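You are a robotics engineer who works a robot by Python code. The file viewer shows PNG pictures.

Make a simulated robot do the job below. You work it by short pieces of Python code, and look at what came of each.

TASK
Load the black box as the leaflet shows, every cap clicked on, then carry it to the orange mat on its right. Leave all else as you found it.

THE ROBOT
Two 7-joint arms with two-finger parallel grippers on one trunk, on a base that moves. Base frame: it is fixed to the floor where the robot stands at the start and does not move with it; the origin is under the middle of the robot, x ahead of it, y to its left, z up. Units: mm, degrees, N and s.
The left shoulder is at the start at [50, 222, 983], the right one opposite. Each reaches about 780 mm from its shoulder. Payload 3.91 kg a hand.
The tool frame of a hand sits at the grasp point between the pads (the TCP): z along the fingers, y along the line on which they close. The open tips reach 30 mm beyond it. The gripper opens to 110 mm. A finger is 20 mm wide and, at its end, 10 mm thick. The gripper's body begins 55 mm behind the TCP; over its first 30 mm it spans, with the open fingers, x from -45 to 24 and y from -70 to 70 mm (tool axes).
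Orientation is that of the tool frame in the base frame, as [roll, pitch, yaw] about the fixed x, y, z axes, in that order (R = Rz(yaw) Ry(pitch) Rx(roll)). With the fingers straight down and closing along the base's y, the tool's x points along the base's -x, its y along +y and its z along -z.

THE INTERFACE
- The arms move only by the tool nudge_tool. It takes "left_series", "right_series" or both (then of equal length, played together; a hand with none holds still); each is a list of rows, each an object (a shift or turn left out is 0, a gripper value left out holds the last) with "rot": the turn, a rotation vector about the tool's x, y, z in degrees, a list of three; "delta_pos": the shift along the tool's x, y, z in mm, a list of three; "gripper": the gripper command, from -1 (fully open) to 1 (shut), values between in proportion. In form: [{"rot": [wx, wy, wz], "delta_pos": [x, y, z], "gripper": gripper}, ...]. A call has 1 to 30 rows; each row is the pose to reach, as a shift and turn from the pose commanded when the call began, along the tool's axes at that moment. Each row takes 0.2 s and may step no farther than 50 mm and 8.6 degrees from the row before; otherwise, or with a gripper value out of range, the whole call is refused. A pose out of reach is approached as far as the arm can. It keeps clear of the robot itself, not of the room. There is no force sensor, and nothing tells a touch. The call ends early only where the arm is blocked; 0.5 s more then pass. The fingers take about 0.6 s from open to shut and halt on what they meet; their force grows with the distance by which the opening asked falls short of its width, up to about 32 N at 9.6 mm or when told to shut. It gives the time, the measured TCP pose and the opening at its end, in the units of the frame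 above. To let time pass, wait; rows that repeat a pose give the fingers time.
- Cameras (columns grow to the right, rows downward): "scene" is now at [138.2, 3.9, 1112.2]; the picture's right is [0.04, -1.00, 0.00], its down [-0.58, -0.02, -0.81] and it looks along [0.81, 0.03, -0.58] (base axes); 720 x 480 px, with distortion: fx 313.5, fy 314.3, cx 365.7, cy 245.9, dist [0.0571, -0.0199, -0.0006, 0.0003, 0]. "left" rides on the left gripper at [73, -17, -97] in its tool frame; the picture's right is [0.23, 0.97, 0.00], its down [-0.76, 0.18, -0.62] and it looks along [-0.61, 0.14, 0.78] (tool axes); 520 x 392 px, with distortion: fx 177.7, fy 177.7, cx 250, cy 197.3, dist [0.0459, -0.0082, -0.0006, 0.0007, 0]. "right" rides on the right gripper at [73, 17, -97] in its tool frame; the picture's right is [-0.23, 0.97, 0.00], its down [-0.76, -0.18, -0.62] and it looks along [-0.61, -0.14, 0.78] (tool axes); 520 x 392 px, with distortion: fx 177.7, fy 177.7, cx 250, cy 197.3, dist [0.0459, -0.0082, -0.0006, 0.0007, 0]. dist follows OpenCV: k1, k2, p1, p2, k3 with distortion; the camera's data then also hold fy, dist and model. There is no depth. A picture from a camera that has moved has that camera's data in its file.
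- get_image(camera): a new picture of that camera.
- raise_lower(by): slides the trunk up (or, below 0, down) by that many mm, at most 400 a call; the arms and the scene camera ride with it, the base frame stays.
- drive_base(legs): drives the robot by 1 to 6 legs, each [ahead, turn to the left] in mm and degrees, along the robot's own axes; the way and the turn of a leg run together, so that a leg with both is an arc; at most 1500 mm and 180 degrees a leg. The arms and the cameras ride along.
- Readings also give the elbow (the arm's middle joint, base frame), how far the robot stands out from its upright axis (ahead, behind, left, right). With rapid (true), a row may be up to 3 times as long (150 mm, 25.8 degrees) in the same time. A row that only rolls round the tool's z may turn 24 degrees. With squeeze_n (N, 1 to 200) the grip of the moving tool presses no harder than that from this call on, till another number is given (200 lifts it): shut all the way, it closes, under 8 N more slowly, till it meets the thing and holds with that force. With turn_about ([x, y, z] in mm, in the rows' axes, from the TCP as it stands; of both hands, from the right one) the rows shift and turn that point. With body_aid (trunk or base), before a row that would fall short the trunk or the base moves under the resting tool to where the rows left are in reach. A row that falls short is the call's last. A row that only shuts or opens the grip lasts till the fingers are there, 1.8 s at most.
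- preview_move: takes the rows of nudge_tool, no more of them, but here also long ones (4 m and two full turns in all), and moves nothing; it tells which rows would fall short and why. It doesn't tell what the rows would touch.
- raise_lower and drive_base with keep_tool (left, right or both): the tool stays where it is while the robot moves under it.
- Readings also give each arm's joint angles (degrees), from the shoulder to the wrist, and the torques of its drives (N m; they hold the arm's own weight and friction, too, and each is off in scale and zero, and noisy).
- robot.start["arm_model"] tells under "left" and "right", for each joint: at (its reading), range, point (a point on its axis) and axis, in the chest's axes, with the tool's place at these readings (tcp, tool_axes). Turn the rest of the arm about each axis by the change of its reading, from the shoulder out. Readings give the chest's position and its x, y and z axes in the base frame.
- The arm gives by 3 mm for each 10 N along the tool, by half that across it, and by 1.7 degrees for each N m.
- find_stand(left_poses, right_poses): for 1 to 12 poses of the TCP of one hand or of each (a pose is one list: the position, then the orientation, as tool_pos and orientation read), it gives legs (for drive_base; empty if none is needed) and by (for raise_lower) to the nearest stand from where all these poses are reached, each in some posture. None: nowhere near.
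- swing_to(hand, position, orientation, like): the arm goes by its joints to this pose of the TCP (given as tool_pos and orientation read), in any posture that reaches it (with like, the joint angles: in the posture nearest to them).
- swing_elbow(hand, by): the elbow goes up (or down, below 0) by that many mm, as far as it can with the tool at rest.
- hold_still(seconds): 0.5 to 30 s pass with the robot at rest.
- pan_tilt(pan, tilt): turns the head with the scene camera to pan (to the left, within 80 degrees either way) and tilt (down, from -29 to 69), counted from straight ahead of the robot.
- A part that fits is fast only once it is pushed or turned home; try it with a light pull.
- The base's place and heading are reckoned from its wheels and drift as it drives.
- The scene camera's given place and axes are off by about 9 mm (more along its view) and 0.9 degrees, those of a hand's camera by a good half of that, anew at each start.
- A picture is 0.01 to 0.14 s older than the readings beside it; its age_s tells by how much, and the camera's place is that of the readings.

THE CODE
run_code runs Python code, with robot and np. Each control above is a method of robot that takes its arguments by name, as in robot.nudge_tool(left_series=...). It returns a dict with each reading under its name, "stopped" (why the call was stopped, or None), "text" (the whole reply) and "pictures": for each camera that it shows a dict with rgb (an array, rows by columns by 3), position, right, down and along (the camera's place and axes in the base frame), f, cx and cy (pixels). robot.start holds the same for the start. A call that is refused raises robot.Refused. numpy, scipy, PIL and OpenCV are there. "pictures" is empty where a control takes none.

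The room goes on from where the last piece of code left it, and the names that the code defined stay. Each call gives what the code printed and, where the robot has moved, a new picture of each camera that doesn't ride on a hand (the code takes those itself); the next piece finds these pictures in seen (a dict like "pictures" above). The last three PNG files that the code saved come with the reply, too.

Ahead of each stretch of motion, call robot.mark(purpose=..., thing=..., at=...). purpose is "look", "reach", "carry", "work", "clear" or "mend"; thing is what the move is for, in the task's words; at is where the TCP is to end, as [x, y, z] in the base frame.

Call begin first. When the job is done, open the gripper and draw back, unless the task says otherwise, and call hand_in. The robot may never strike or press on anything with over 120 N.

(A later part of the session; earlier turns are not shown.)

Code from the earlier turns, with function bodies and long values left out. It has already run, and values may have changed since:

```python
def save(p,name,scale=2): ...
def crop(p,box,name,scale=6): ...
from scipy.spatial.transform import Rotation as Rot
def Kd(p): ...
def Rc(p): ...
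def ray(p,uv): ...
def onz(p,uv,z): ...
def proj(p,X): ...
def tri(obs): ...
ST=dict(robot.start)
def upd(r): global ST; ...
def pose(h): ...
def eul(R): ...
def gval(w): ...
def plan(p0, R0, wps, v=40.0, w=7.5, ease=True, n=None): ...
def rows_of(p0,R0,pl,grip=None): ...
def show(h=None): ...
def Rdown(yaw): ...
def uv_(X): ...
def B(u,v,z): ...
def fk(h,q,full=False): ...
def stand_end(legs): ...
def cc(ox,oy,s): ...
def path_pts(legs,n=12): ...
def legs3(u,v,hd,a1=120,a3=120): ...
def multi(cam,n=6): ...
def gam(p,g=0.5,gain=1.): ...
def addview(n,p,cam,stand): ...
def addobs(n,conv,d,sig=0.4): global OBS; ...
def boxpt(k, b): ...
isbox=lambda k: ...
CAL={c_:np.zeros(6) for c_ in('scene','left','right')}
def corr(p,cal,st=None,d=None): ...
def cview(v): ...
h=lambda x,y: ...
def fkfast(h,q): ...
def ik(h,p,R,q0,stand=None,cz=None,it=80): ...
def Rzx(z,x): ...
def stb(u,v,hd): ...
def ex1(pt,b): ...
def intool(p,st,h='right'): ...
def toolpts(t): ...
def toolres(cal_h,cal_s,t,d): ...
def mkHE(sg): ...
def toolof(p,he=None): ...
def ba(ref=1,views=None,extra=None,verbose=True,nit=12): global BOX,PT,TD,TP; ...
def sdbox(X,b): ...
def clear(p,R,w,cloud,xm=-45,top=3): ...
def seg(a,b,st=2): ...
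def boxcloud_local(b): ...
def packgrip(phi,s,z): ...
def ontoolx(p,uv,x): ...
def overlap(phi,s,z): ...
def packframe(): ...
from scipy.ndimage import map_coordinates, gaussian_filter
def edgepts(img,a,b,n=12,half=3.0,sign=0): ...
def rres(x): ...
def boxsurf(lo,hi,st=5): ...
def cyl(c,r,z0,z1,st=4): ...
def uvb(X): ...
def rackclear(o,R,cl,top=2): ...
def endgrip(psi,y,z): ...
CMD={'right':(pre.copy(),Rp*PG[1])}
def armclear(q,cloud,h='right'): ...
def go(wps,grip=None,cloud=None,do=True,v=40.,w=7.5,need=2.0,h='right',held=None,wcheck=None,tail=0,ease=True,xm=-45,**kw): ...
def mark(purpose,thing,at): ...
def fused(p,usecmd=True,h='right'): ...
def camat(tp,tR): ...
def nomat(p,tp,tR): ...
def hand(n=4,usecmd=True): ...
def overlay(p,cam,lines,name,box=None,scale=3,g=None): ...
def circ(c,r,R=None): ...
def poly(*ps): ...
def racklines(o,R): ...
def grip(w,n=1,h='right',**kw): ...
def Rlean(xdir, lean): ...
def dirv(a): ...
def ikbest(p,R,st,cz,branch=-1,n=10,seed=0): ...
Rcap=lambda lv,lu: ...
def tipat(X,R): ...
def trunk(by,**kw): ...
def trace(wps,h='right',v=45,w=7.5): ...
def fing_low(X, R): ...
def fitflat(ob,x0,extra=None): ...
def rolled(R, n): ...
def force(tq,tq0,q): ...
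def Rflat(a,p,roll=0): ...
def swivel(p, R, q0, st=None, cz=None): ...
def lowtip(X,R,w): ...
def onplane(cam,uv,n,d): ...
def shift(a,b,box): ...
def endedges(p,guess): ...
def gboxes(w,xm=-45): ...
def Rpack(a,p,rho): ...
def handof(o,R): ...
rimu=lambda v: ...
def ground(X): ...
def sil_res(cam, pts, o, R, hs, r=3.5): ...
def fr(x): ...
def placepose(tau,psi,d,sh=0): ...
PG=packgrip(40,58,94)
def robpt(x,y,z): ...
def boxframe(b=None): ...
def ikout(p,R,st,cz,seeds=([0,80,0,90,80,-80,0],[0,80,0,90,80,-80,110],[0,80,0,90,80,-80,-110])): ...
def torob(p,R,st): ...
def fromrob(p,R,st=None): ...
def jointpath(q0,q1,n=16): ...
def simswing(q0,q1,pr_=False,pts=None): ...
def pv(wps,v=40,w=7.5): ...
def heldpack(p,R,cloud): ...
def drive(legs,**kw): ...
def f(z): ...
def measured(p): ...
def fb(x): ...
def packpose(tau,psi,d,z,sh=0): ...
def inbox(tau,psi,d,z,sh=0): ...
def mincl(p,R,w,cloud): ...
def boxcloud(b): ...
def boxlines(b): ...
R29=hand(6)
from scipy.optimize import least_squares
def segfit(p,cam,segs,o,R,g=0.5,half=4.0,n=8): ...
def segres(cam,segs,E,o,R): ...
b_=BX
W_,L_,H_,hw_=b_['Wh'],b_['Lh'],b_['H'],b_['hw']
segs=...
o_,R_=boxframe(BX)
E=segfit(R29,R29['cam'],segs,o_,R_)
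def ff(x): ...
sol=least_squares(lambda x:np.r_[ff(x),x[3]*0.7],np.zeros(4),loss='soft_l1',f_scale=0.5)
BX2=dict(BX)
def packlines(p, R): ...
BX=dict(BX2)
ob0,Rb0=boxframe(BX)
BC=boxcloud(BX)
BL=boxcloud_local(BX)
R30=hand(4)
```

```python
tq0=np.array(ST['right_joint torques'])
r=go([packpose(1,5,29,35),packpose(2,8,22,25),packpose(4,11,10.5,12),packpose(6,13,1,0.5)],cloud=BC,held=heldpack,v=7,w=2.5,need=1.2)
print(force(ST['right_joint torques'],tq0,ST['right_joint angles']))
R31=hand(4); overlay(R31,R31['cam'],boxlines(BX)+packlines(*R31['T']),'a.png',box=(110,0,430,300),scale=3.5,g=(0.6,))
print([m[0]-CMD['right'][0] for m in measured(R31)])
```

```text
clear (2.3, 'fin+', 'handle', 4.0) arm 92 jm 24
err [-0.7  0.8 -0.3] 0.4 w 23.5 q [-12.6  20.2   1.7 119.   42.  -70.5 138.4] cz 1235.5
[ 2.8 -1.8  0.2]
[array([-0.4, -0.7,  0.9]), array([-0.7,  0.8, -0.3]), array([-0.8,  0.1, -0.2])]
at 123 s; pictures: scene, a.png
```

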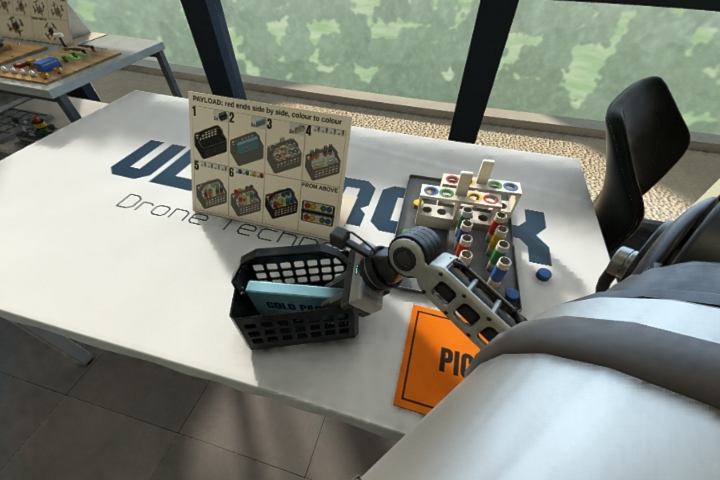

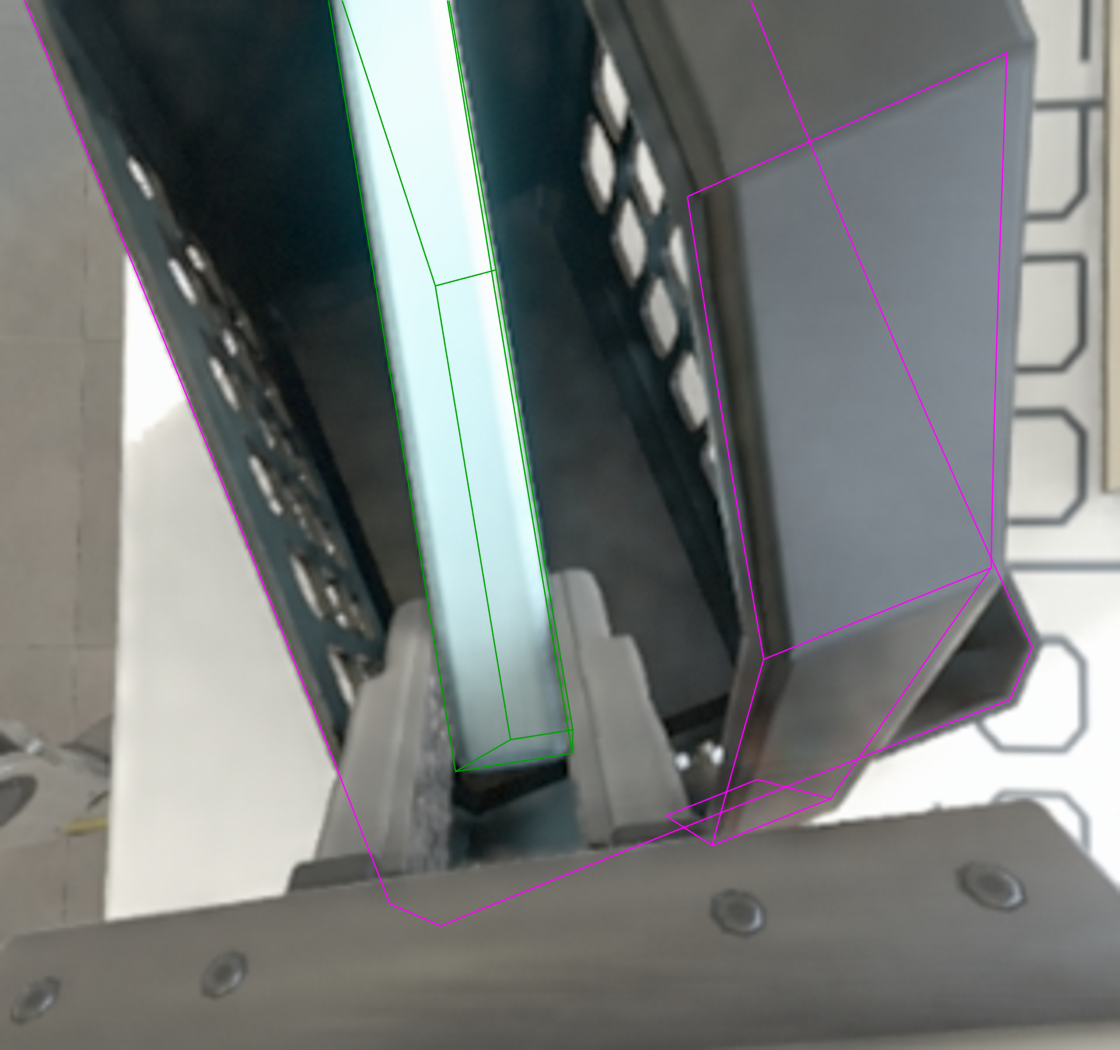

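```python
def inb(p,R): return ob0+Rb0.apply(p),Rb0*R
def back(P,d): return P[0]-P[1].apply([0,0,d]),P[1]
for phi,s_,z_ in [(50,50,94),(50,52,95),(50,54,94),(52,54,94),(54,54,96),(48,54,94),(56,54,98)]:
    G=packgrip(phi,s_,z_); print(phi,s_,z_,clear(*G,66,BL,top=2),clear(*G,23.5,BL,top=3))
G2=packgrip(50,53,94); P0=packpose(6,13,1,-1)
wps=[back(P0,60),back(P0,90),back(inb(*G2),90)]
_c=CMD['right']; CMD['right']=P0
go(wps,grip=lambda s:27.5 if s<1.6 else 27.5+min(1,(s-1.6)/1.2)*38.5,cloud=BC,do=False,v=20,need=-5)
CMD['right']=_c
for w_ in wps+[inb(*G2)]: print(ik('right',*w_,ST['right_joint angles'])[:3])
```

```text
50 50 94 [(3.5, 'rail', 'handle'), (4.3, 'fin+', 'rim')] [(2.4, 'car+', 'handle'), (2.4, 'car-', 'handle'), (2.4, 'fin+', 'handle')]
50 52 95 [(3.8, 'fin+', 'rim'), (3.8, 'fin-', 'rim')] [(2.4, 'car+', 'handle'), (2.4, 'car-', 'handle'), (2.4, 'fin+', 'handle')]
50 54 94 [(1.7, 'fin+', 'rim'), (1.7, 'fin-', 'rim')] [(1.7, 'fin+', 'rim'), (1.7, 'fin-', 'rim'), (2.4, 'car+', 'handle')]
52 54 94 [(-0.2, 'fin+', 'rim'), (-0.2, 'fin-', 'rim')] [(-0.2, 'fin+', 'rim'), (-0.2, 'fin-', 'rim'), (2.4, 'car+', 'handle')]
54 54 96 [(-0.6, 'fin+', 'rim'), (-0.6, 'fin-', 'rim')] [(-0.6, 'fin+', 'rim'), (-0.6, 'fin-', 'rim'), (2.4, 'fin+', 'handle')]
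48 54 94 [(3.7, 'fin+', 'rim'), (3.7, 'fin-', 'rim')] [(2.5, 'car+', 'handle'), (2.5, 'car-', 'handle'), (2.5, 'fin+', 'handle')]
56 54 98 [(-0.8, 'fin+', 'rim'), (-0.8, 'fin-', 'rim')] [(-0.8, 'fin+', 'rim'), (-0.8, 'fin-', 'rim'), (2.4, 'fin+', 'handle')]
clear (0.4, 'fin+', 'handle', 0.13) arm 99 jm 12
rows 9 every row is in reach
(array([-14.2,  11.4,  15.4, 128.6,  43.5, -86. , 131.5]), np.float64(4.1716975937702606e-14), np.float64(15.386982680186293))
(array([-16.3,  15.6,  18.5, 133. ,  48.5, -87.9, 134.9]), np.float64(2.4630420063714796e-13), np.float64(10.980856762617577))
(array([-14.1,  41.9,  11.8, 109.3,  85.9, -70. , 119.8]), np.float64(2.1244941493205538e-13), np.float64(34.723148286113485))
(array([ -4.5,  28. ,   2.3, 101. ,  71.3, -69.6, 117.6]), np.float64(2.1970204293173027e-13), np.float64(43.023522042598685))
at 123 s; pictures: scene
```

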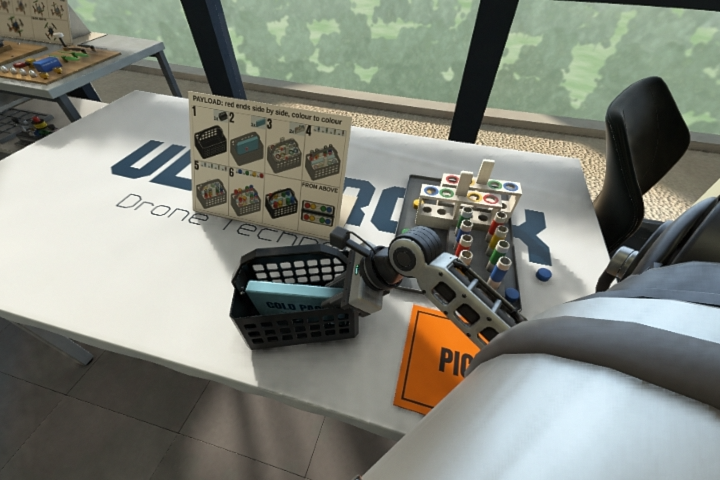

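```python
best=max([(clear(*packgrip(phi,s_,z_),66,BL,top=1)[0][0],phi,s_,z_) for phi in(46,48,50) for s_ in(50,52,54,56) for z_ in(92,94,96)]); print(best)
G2=packgrip(48,53,96); print(clear(*G2,66,BL,top=3))
r=go([P0],v=7,w=2.5)
print(force(ST['right_joint torques'],tq0,ST['right_joint angles']))
mark('clear','cold pack',back(P0,90)[0])
grip(27.5)
R32=hand(3); overlay(R32,R32['cam'],boxlines(BX)+packlines(*R32['T']),'a.png',box=(110,0,430,300),scale=3,g=(0.6,))
```

```text
(5.7, 46, 56, 96)
[(5.7, 'rail', 'handle'), (5.8, 'fin+', 'rim'), (5.8, 'fin-', 'rim')]
err [-0.1 -0.4  1.3] 0.5 w 23.5 q [-12.6  20.2   1.7 118.8  42.1 -70.4 138.2] cz 1235.5
[ 2.3 -3.2  1.1]
width 27.3
at 125 s; pictures: scene, a.png
```

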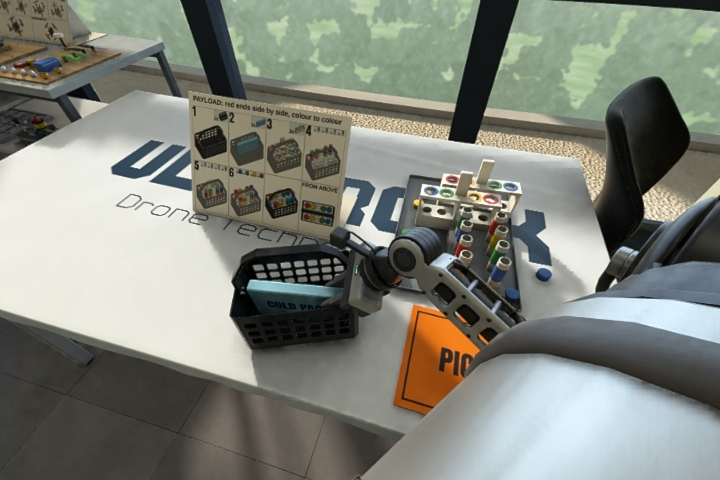

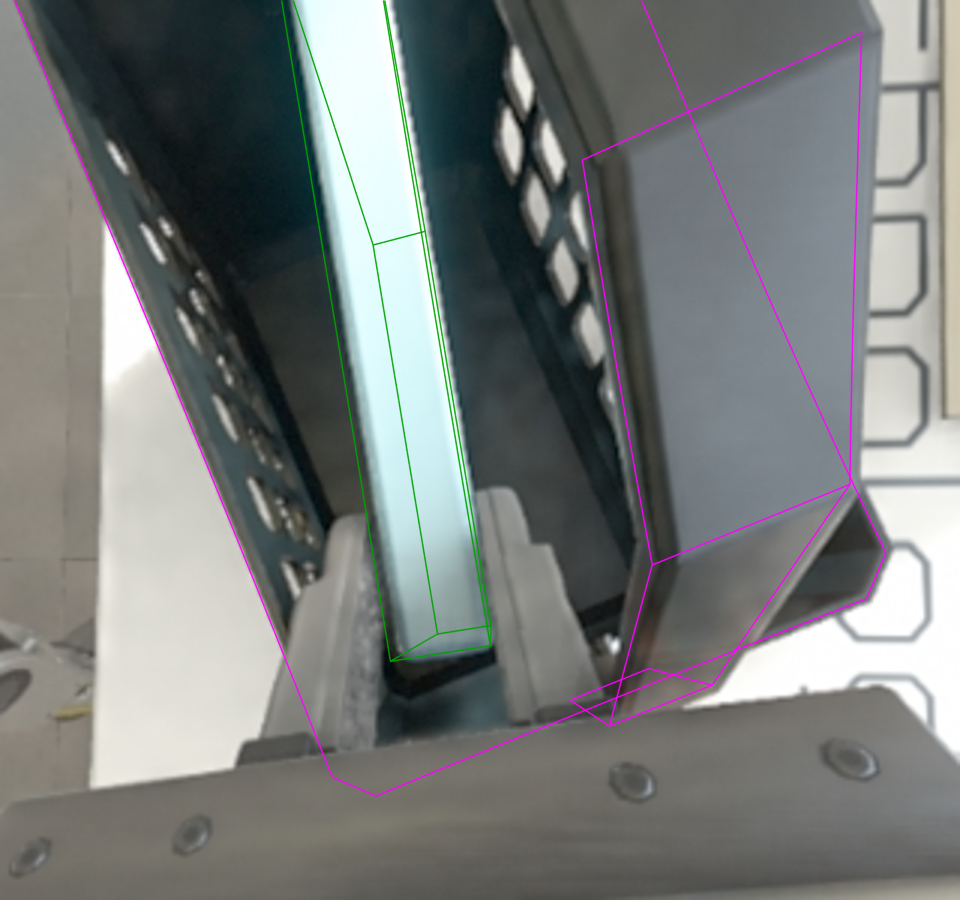

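```python
wps=[(*back(P0,30),9),back(P0,60),back(P0,88),back(inb(*G2),90)]
r=go(wps,grip=lambda s:27.5 if s<2.7 else 27.5+min(1,(s-2.7)/1.1)*38.5,cloud=BC,v=22,need=0.2)
R33=hand(5); overlay(R33,R33['cam'],boxlines(BX),'a.png',box=(110,0,430,300),scale=3.5,g=(0.6,))
S33=multi('scene',5); crop(S33,(215,225,395,365),'b.png',6)
```

```text
clear (0.4, 'fin+', 'handle', 0.29) arm 95 jm 12
err [-0.8 -1.1  0.6] 0.3 w 65.8 q [-10.4  32.5  17.2 110.8  77.5 -81.9 120.4] cz 1235.5
at 128 s; pictures: scene, a.png, b.png
```

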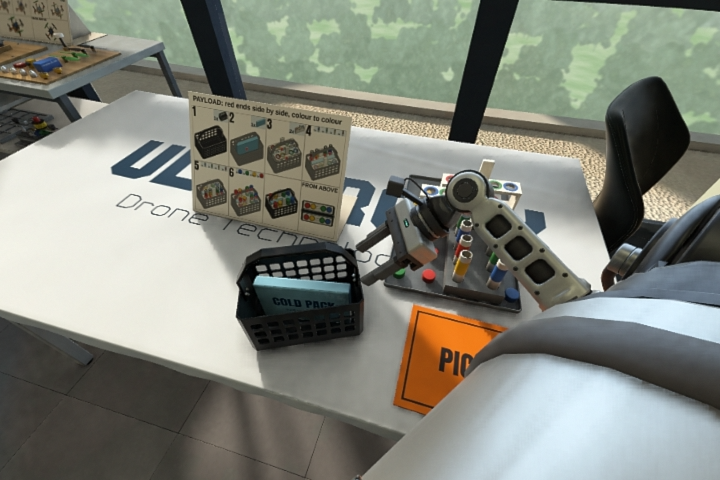

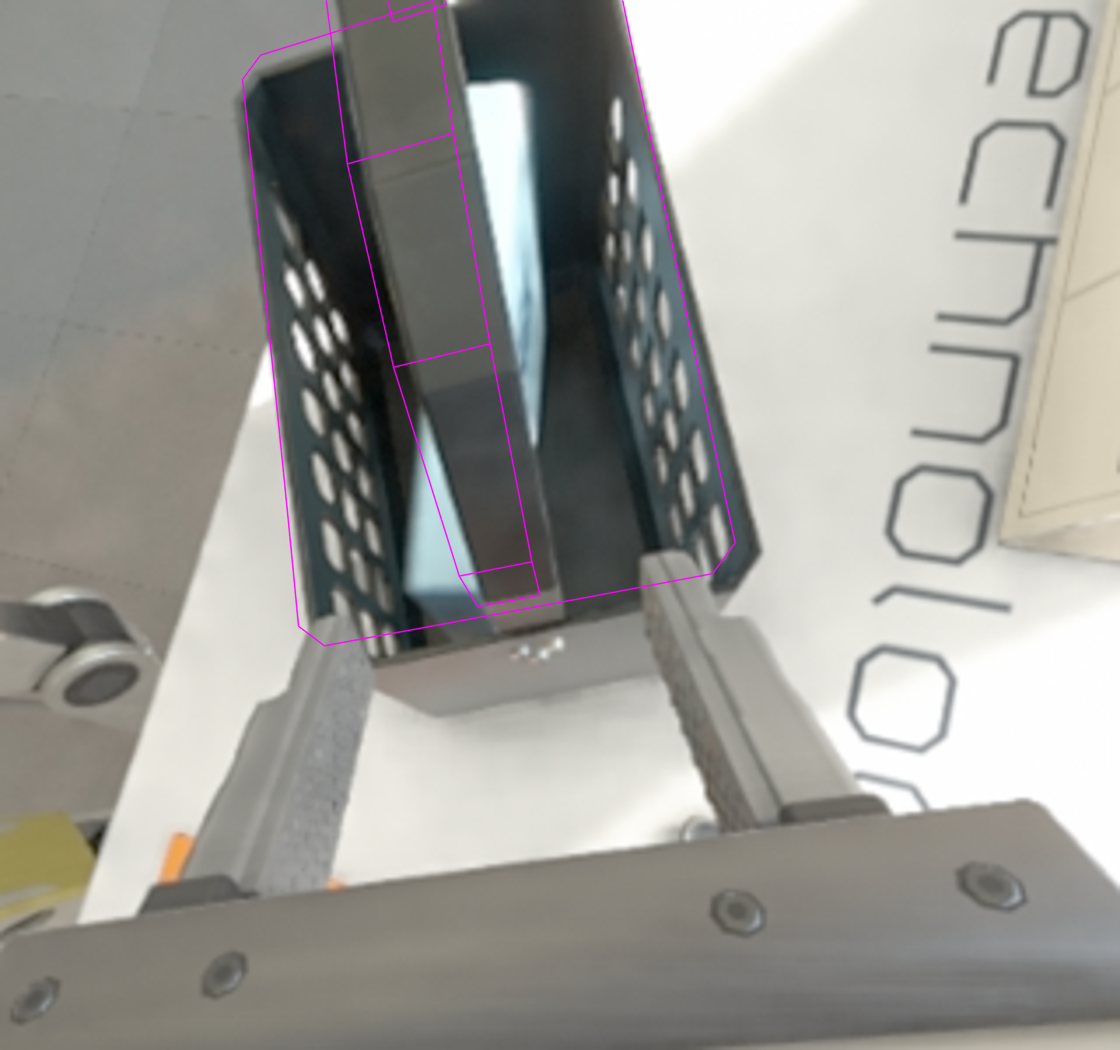

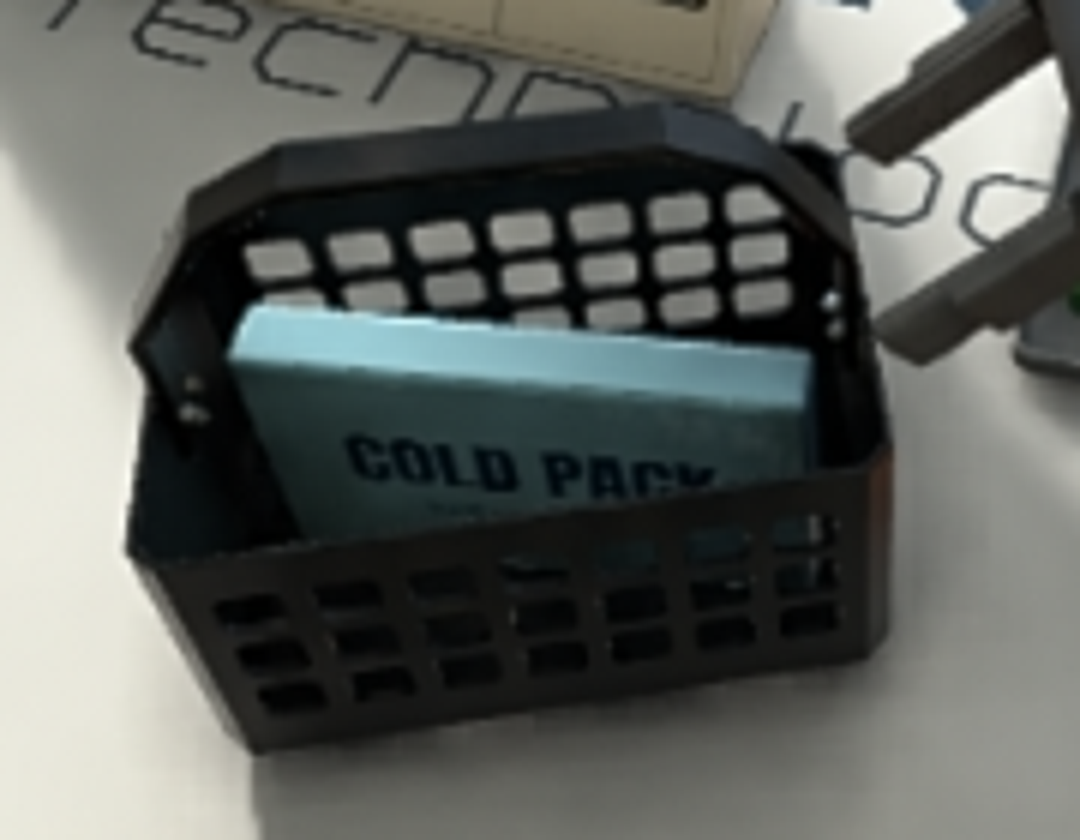

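```python
from scipy.ndimage import gaussian_filter
from scipy.optimize import minimize
def gradimg(p,sig,g=0.5):
    im=gam(p,g).astype(float); return [np.stack([gaussian_filter(im[...,k],sig,order=o) for k in range(3)],-1) for o in((0,1),(1,0))]
def edgescore(G,cam,Ls,cap=12.):
    sc=0;n=0
    for Lx in Ls:
        q=proj(cam,Lx); t=np.gradient(q,axis=0); t/=np.linalg.norm(t,axis=1)[:,None]+1e-9
        gx=np.stack([map_coordinates(G[0][...,k],[q[:,1],q[:,0]],order=1,mode='constant') for k in range(3)],-1)
        gy=np.stack([map_coordinates(G[1][...,k],[q[:,1],q[:,0]],order=1,mode='constant') for k in range(3)],-1)
        gn=np.linalg.norm(-gx*t[:,1:2]+gy*t[:,0:1],axis=1)/1.73; sc+=np.sum(np.log1p(gn/cap*4)); n+=len(q)
    return sc/n
def lin(a,b,n=None):
    a=np.array(a,float);b=np.array(b,float); n=n or max(3,int(np.linalg.norm(b-a)/4)); return a+np.linspace(0,1,n)[:,None]*(b-a)
def fitpose(views,o,yaw,x0=(0,0,0),sigs=(2.5,1.2,0.7),dz=False,grid=None):
    # views: (picture, cam, local polylines)
    x=np.array(list(x0)+([0] if dz else []),float)
    for si,sg in enumerate(sigs):
        Gs=[gradimg(v[0],sg) for v in views]
        def cost(x):
            R=Rot.from_euler('z',yaw+x[2],degrees=True); oo=o+[x[0],x[1],x[3] if dz else 0]
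            return -sum(edgescore(G,v[1],[R.apply(l)+oo for l in v[2]]) for G,v in zip(Gs,views))
        if si==0 and grid:
            cand=[x+np.r_[a,b,c,[0]*int(dz)] for a in np.linspace(-grid[0],grid[0],5) for b in np.linspace(-grid[0],grid[0],5) for c in np.linspace(-grid[1],grid[1],5)]; x=min(cand,key=cost)
        r=minimize(cost,x,method='Nelder-Mead',options=dict(initial_simplex=np.vstack([x,x+np.eye(len(x))*sg*.8]),xatol=.03,fatol=1e-5)); x=r.x
    return x,-r.fun
b_=BX
Lh_=[lin((W_,-85,H_),(W_,85,H_)),lin((-W_,-60,H_),(-W_,85,H_)),lin((-55,L_,H_),(-25,L_,H_)),lin((-35,-L_,H_),(-12,-L_,H_)),lin((12,-L_,H_),(35,-L_,H_)),lin((-8,-b_['a2'],b_['h2']),(8,-b_['a2'],b_['h2'])),lin((-8,-b_['a3'],b_['h3']),(8,-b_['a3'],b_['h3'])),lin((9.3,-b_['a2'],b_['h2']-1),(9.3,-b_['a3'],b_['h3'])),lin((-9.3,-b_['a2'],b_['h2']-1),(-9.3,-b_['a3'],b_['h3']))]
x,sc=fitpose([(R33,R33['cam'],Lh_)],ob0,BX['yaw'],(2,-7,2),grid=(4,2)); print(x,sc)
BX3=dict(BX); BX3['x']+=x[0];BX3['y']+=x[1];BX3['yaw']+=x[2]
overlay(R33,R33['cam'],boxlines(BX3),'a.png',box=(110,0,430,300),scale=3.5,g=(0.6,))
overlay(S33,corr(S33,CAL['scene']),boxlines(BX3),'b.png',box=(215,225,395,365),scale=6,g=(0.6,))
```

```text
[ 2.6 -8.2  1.9] 2.0375327392492135
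at 128 s; pictures: a.png, b.png
```

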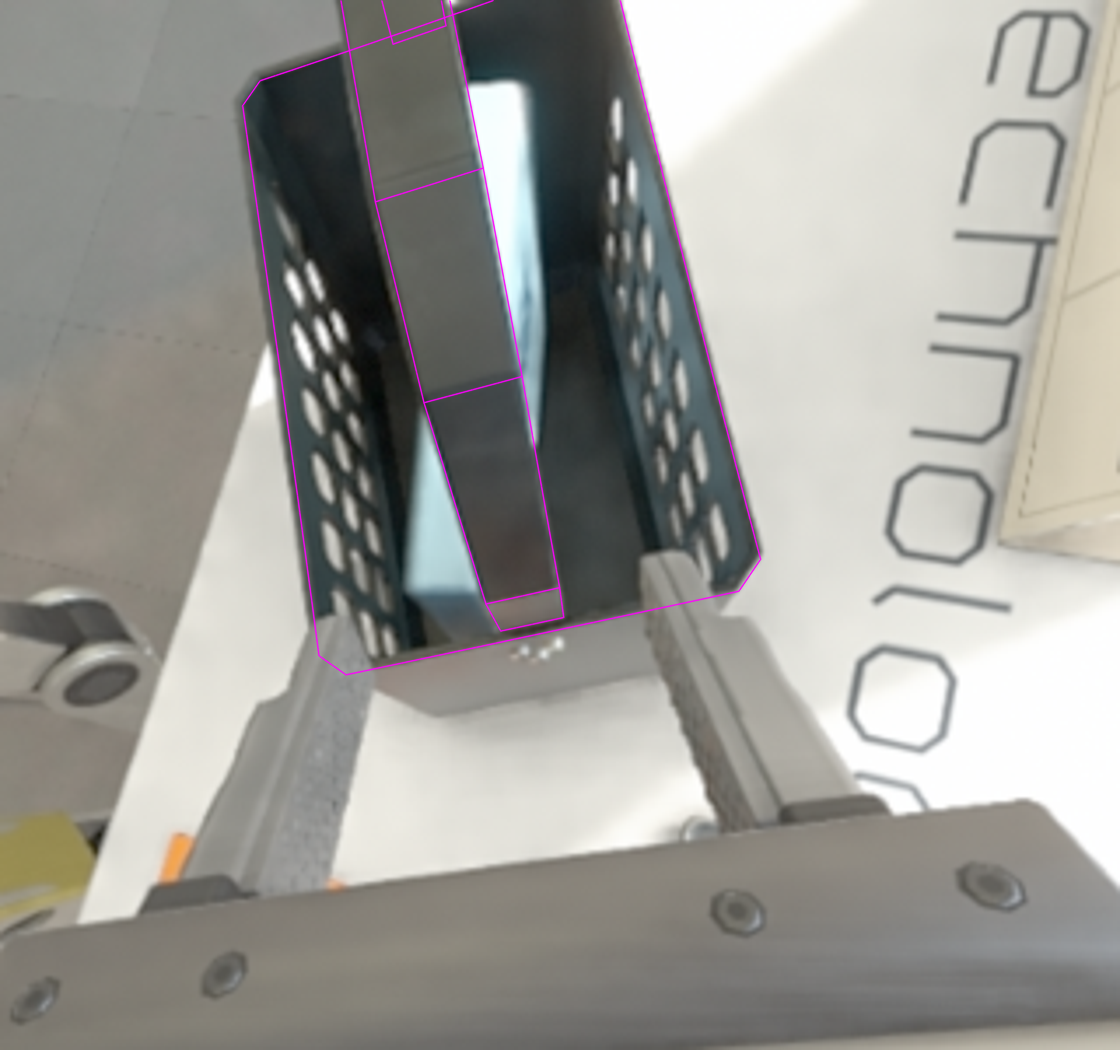

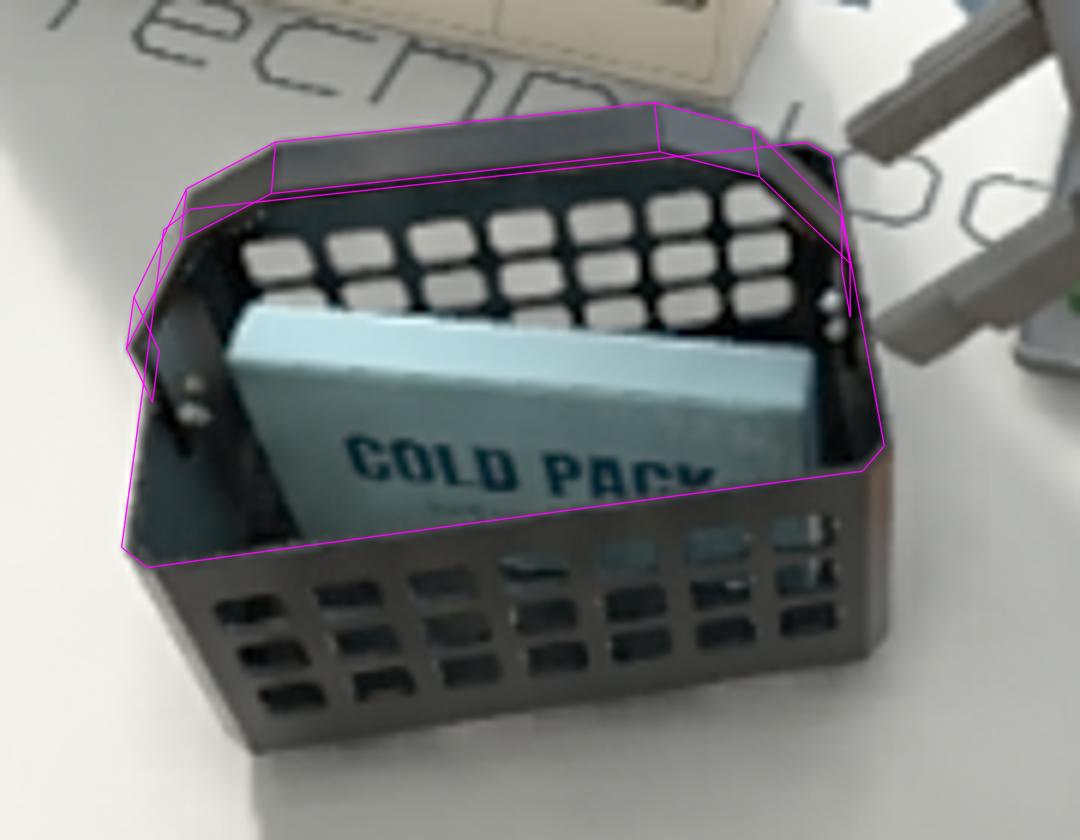

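```python
def setbox(b):
    global BX,ob0,Rb0,BC,BL
    BX=dict(b); ob0,Rb0=boxframe(BX); BC=boxcloud(BX); BL=boxcloud_local(BX); print({k:round(float(BX[k]),1) for k in('x','y','z','yaw')})
def tob(X): return Rb0.inv().apply(np.array(X)-ob0)
setbox(BX3)
cs=corr(S33,CAL['scene']); f1=cc(215,225,6); f2=cc(110,0,3.5)
for q in [(228,355),(255,305),(810,352),(805,410)]: print(tob(onz(cs,f1(*q),ob0[2]+115)))
for q in [(528,83),(403,590)]: print(tob(onz(R33['cam'],f2(*q),ob0[2]+115)))
def cuboid(hx,hy,z0,z1):
    c=[(x,y,z) for x in(-hx,hx) for y in(-hy,hy) for z in(z0,z1)]
    return [lin(c[i],c[j]) for i in range(8) for j in range(i+1,8) if sum(c[i][k]!=c[j][k] for k in range(3))==1]
Lp_s=[lin((11,-80,115),(11,80,115)),lin((-11,-80,115),(-11,80,115)),lin((-8,88,115),(8,88,115)),lin((-8,-88,115),(8,-88,115)),lin((-11,88,110),(-11,88,40))]
Lp_h=[lin((0,88,115),(10,88,115)),lin((11.5,85,113),(11.5,30,113)),lin((-11.5,-85,114),(-11.5,-30,114)),lin((-10,-88,115),(0,-88,115))]
x,sc=fitpose([(S33,cs,Lp_s),(R33,R33['cam'],Lp_h)],ob0,BX['yaw']-15,(0,0,0),sigs=(1.5,.8),grid=(4,2)); print(Rb0.inv().apply([x[0],x[1],0]),x[2]-15,sc)
opk=ob0+[x[0],x[1],0]; Rpk=Rot.from_euler('z',BX['yaw']-15+x[2],degrees=True)
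PKL=[(Rpk.apply(l)+opk,(0,200,0)) for l in cuboid(12,89,3,115)]
overlay(R33,R33['cam'],PKL,'a.png',box=(110,0,430,300),scale=3,g=(0.6,)); overlay(S33,cs,PKL,'b.png',box=(215,225,395,365),scale=5,g=(0.6,))
PKC={'pack':np.vstack([l[0] for l in PKL])}
for w_ in(66,72,76): print(w_,clear(*inb(*G2),w_,{**BC,**PKC},top=4))
```

```text
{'x': 708.3, 'y': 312.3, 'z': 750.9, 'yaw': 4.0}
[  9.2  85.5 115. ]
[ 27.4  78.8 115. ]
[-16.5 -90.4 115. ]
[-37.4 -86.2 115. ]
[ 32.4  80.4 115. ]
[-37.5 -82.9 115. ]
[-3.1 -1.1  0. ] -15.7195004483074 4.468315116256365
66 [(-4.7, 'fin-', 'pack'), (-1.3, 'tip-', 'pack'), (5.7, 'rail', 'handle'), (5.8, 'fin+', 'rim')]
72 [(-2.8, 'fin-', 'pack'), (0.6, 'tip-', 'pack'), (5.7, 'rail', 'handle'), (5.8, 'fin+', 'rim')]
76 [(-0.8, 'fin-', 'pack'), (2.6, 'tip-', 'pack'), (5.7, 'rail', 'handle'), (5.8, 'fin+', 'rim')]
at 128 s; pictures: a.png, b.png
```

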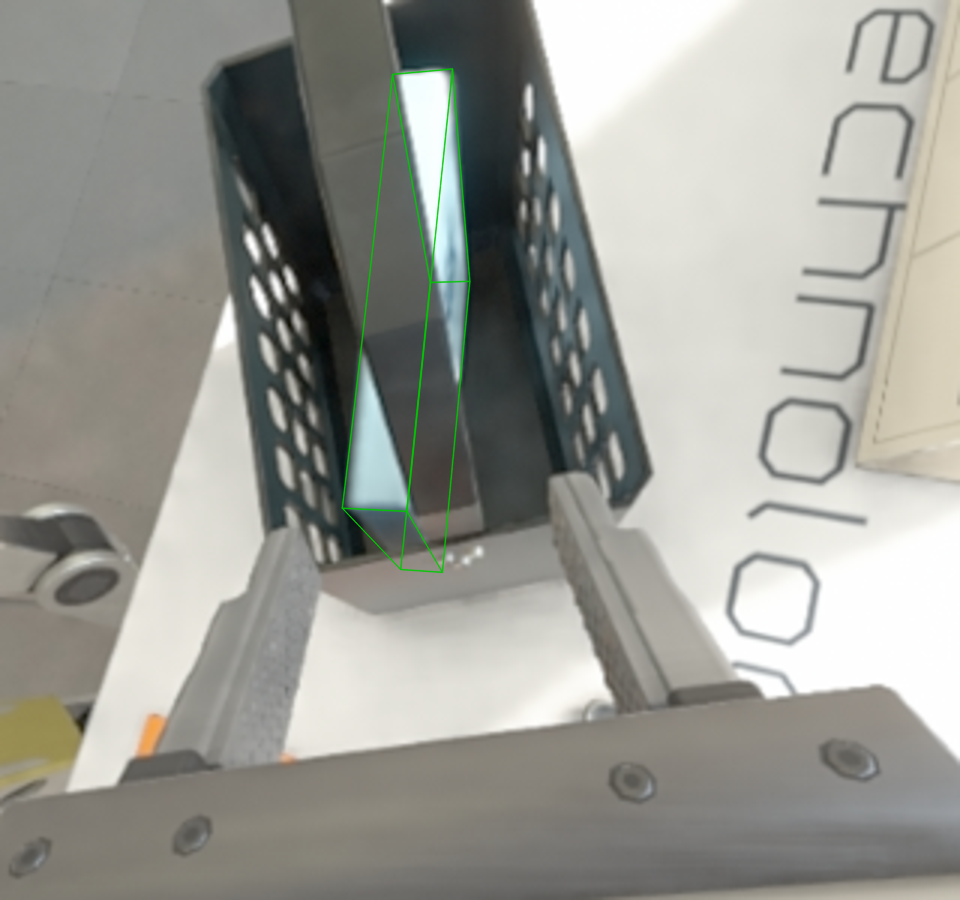

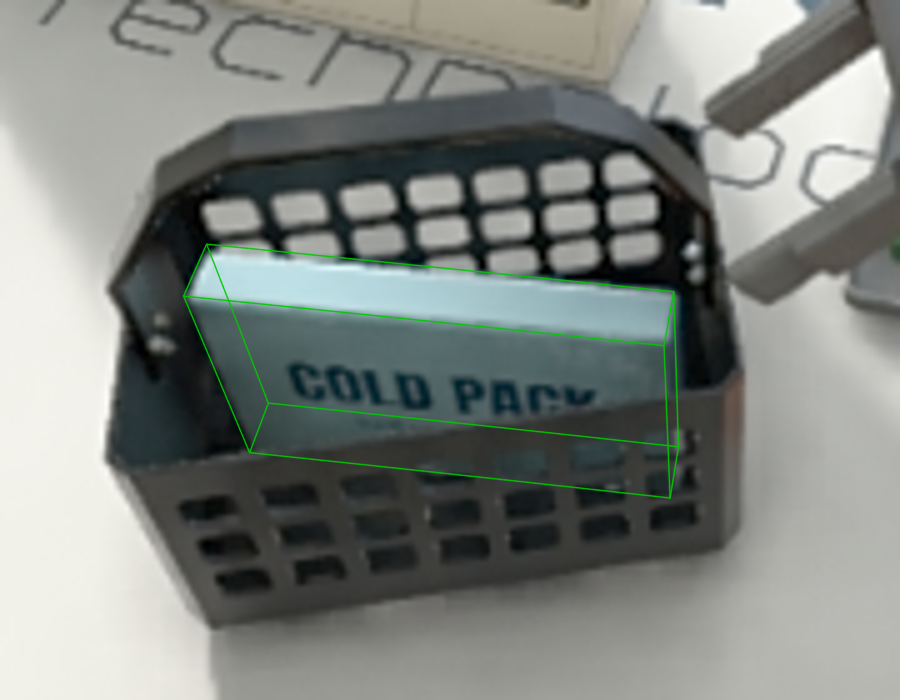

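```python
P2=inb(G2[0]+[-0.5,0,0],G2[1])
mark('reach','cold pack',P2[0])
r=go([(*back(P2,72),14),back(P2,30),(*P2,12)],grip=86,cloud={**BC,**PKC},v=18,need=2.0,wcheck=86)
R34=hand(4); overlay(R34,R34['cam'],boxlines(BX)+PKL,'a.png',box=(60,0,440,300),scale=3,g=(0.6,))
```

```text
clear (3.1, 'fin-', 'rim', 2.22) arm 90 jm 35
err [ 0.1 -0.8 -1.5] 0.2 w 86.4 q [ -3.4  26.4   5.  100.6  69.4 -75.3 115.9] cz 1235.5
at 130 s; pictures: scene, a.png
```

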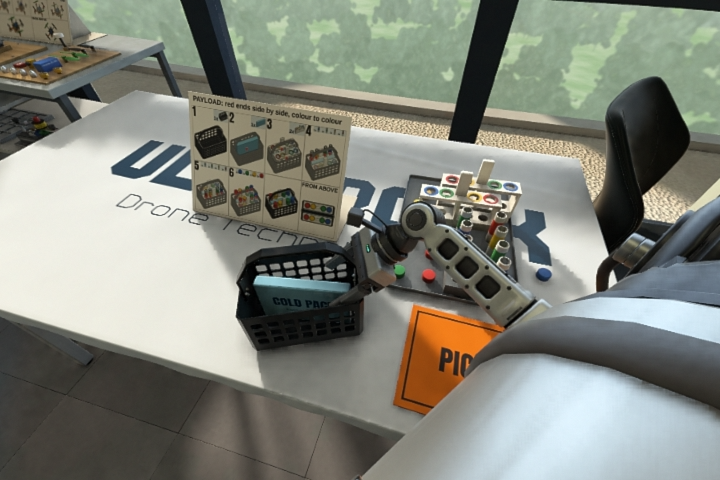

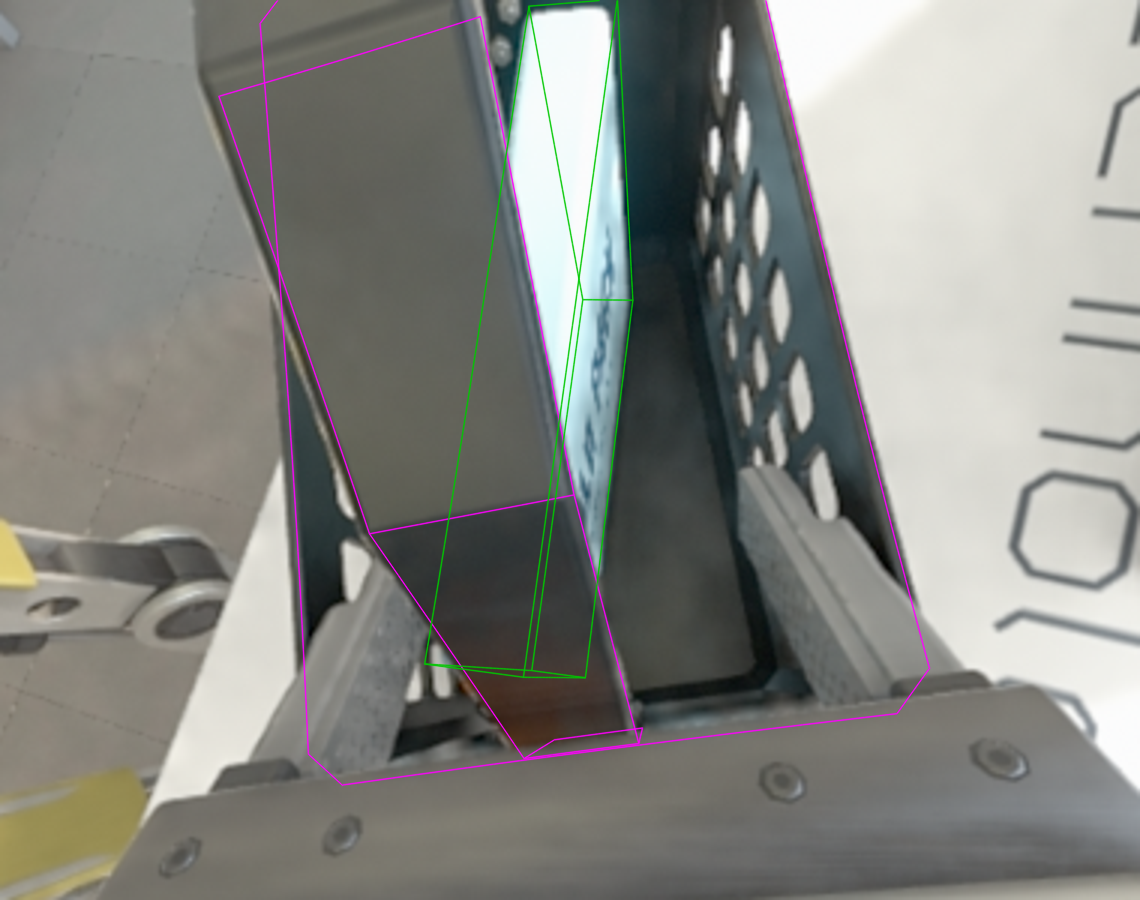

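```python
mark('work','cold pack',P2[0])
r=upd(robot.nudge_tool(right_series=[{'gripper':gval(w_)} for w_ in(74,64,54,44,35,27,18,10)]+[{'gripper':1.0}]))
print(ST['right_width'],pose('right')[0]-CMD['right'][0])
R35=hand(4); S35=multi('scene',5); cs=corr(S35,CAL['scene'])
PK0=[(Rb0.apply(l)+ob0,(0,200,0)) for l in cuboid(12,88,3,115)]
overlay(R35,R35['cam'],boxlines(BX)+PK0,'a.png',box=(60,0,440,300),scale=3,g=(0.6,)); overlay(S35,cs,boxlines(BX)+PK0,'b.png',box=(215,225,395,365),scale=6,g=(0.6,))
```

```text
23.9 [-0.3 -1.3 -1.3]
at 134 s; pictures: scene, a.png, b.png
```

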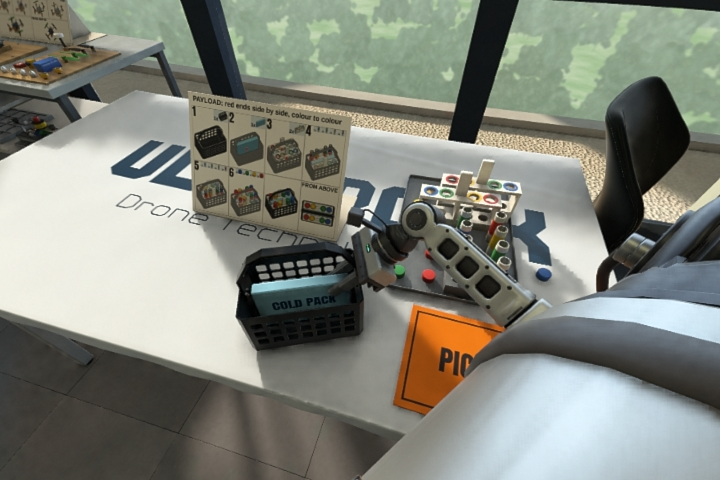

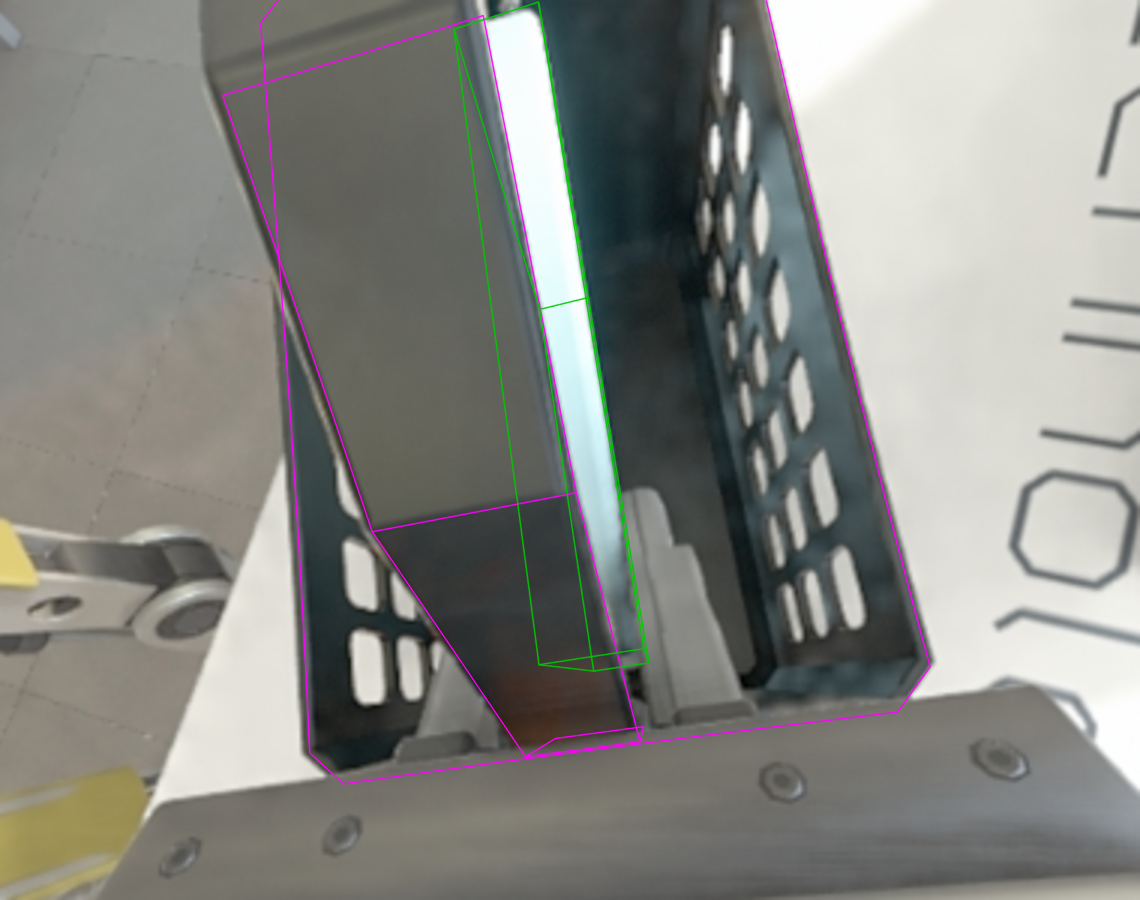

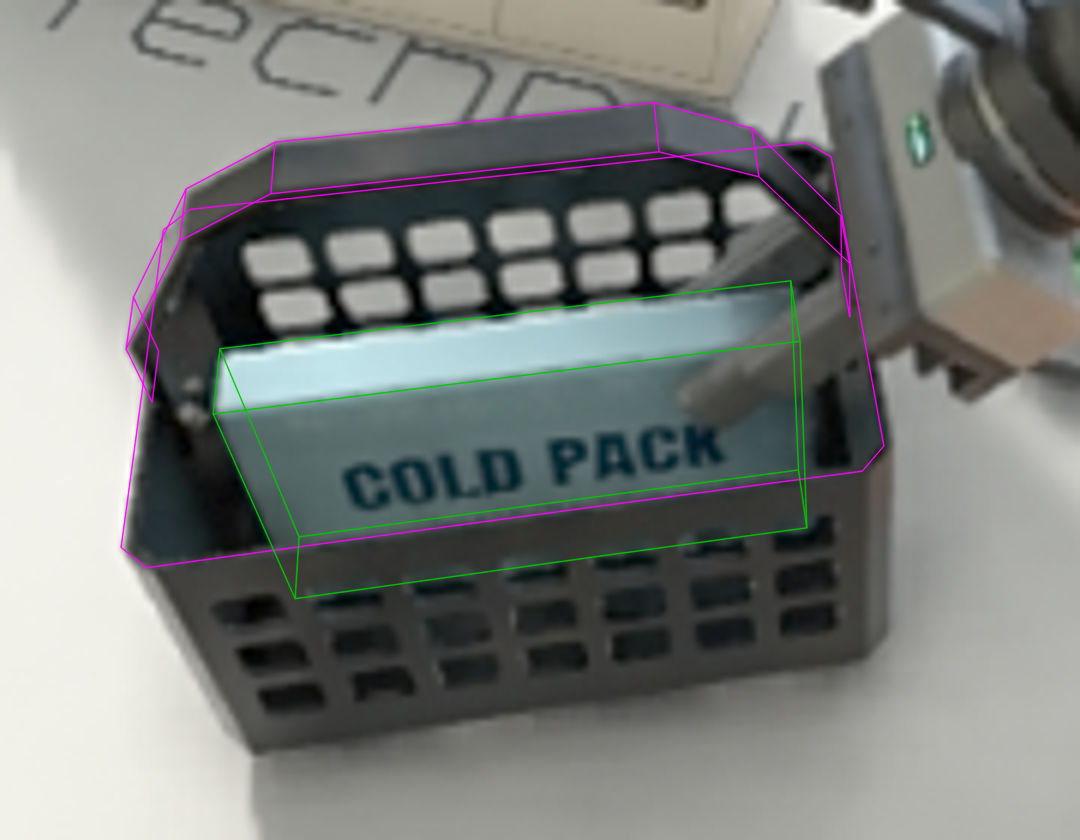

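```python
mark('carry','cold pack',P2[0])
P2c=inb(G2[0]+[0,0,0],G2[1])
r=go([(P2c[0]+[0,0,3.5],P2c[1])],v=4)
R36=hand(4); S36=multi('scene',6); cs=corr(S36,CAL['scene'])
PK1=[(Rb0.apply(l)+ob0+[0,0,3.5],(0,200,0)) for l in cuboid(12,88,3,115)]
overlay(R36,R36['cam'],boxlines(BX)+PK1,'a.png',box=(60,0,440,300),scale=3,g=(0.6,)); overlay(S36,cs,PK1,'b.png',box=(235,265,375,355),scale=8,g=(0.45,))
overlay(S35,cs,PK0,'c.png',box=(235,265,375,355),scale=8,g=(0.45,))
```

```text
err [ 0.5 -1.  -1.6] 0.6 w 23.9 q [ -3.2  26.7   4.9 101.   69.1 -75.7 116.7] cz 1235.4
at 134 s; pictures: scene, a.png, b.png, c.png
```

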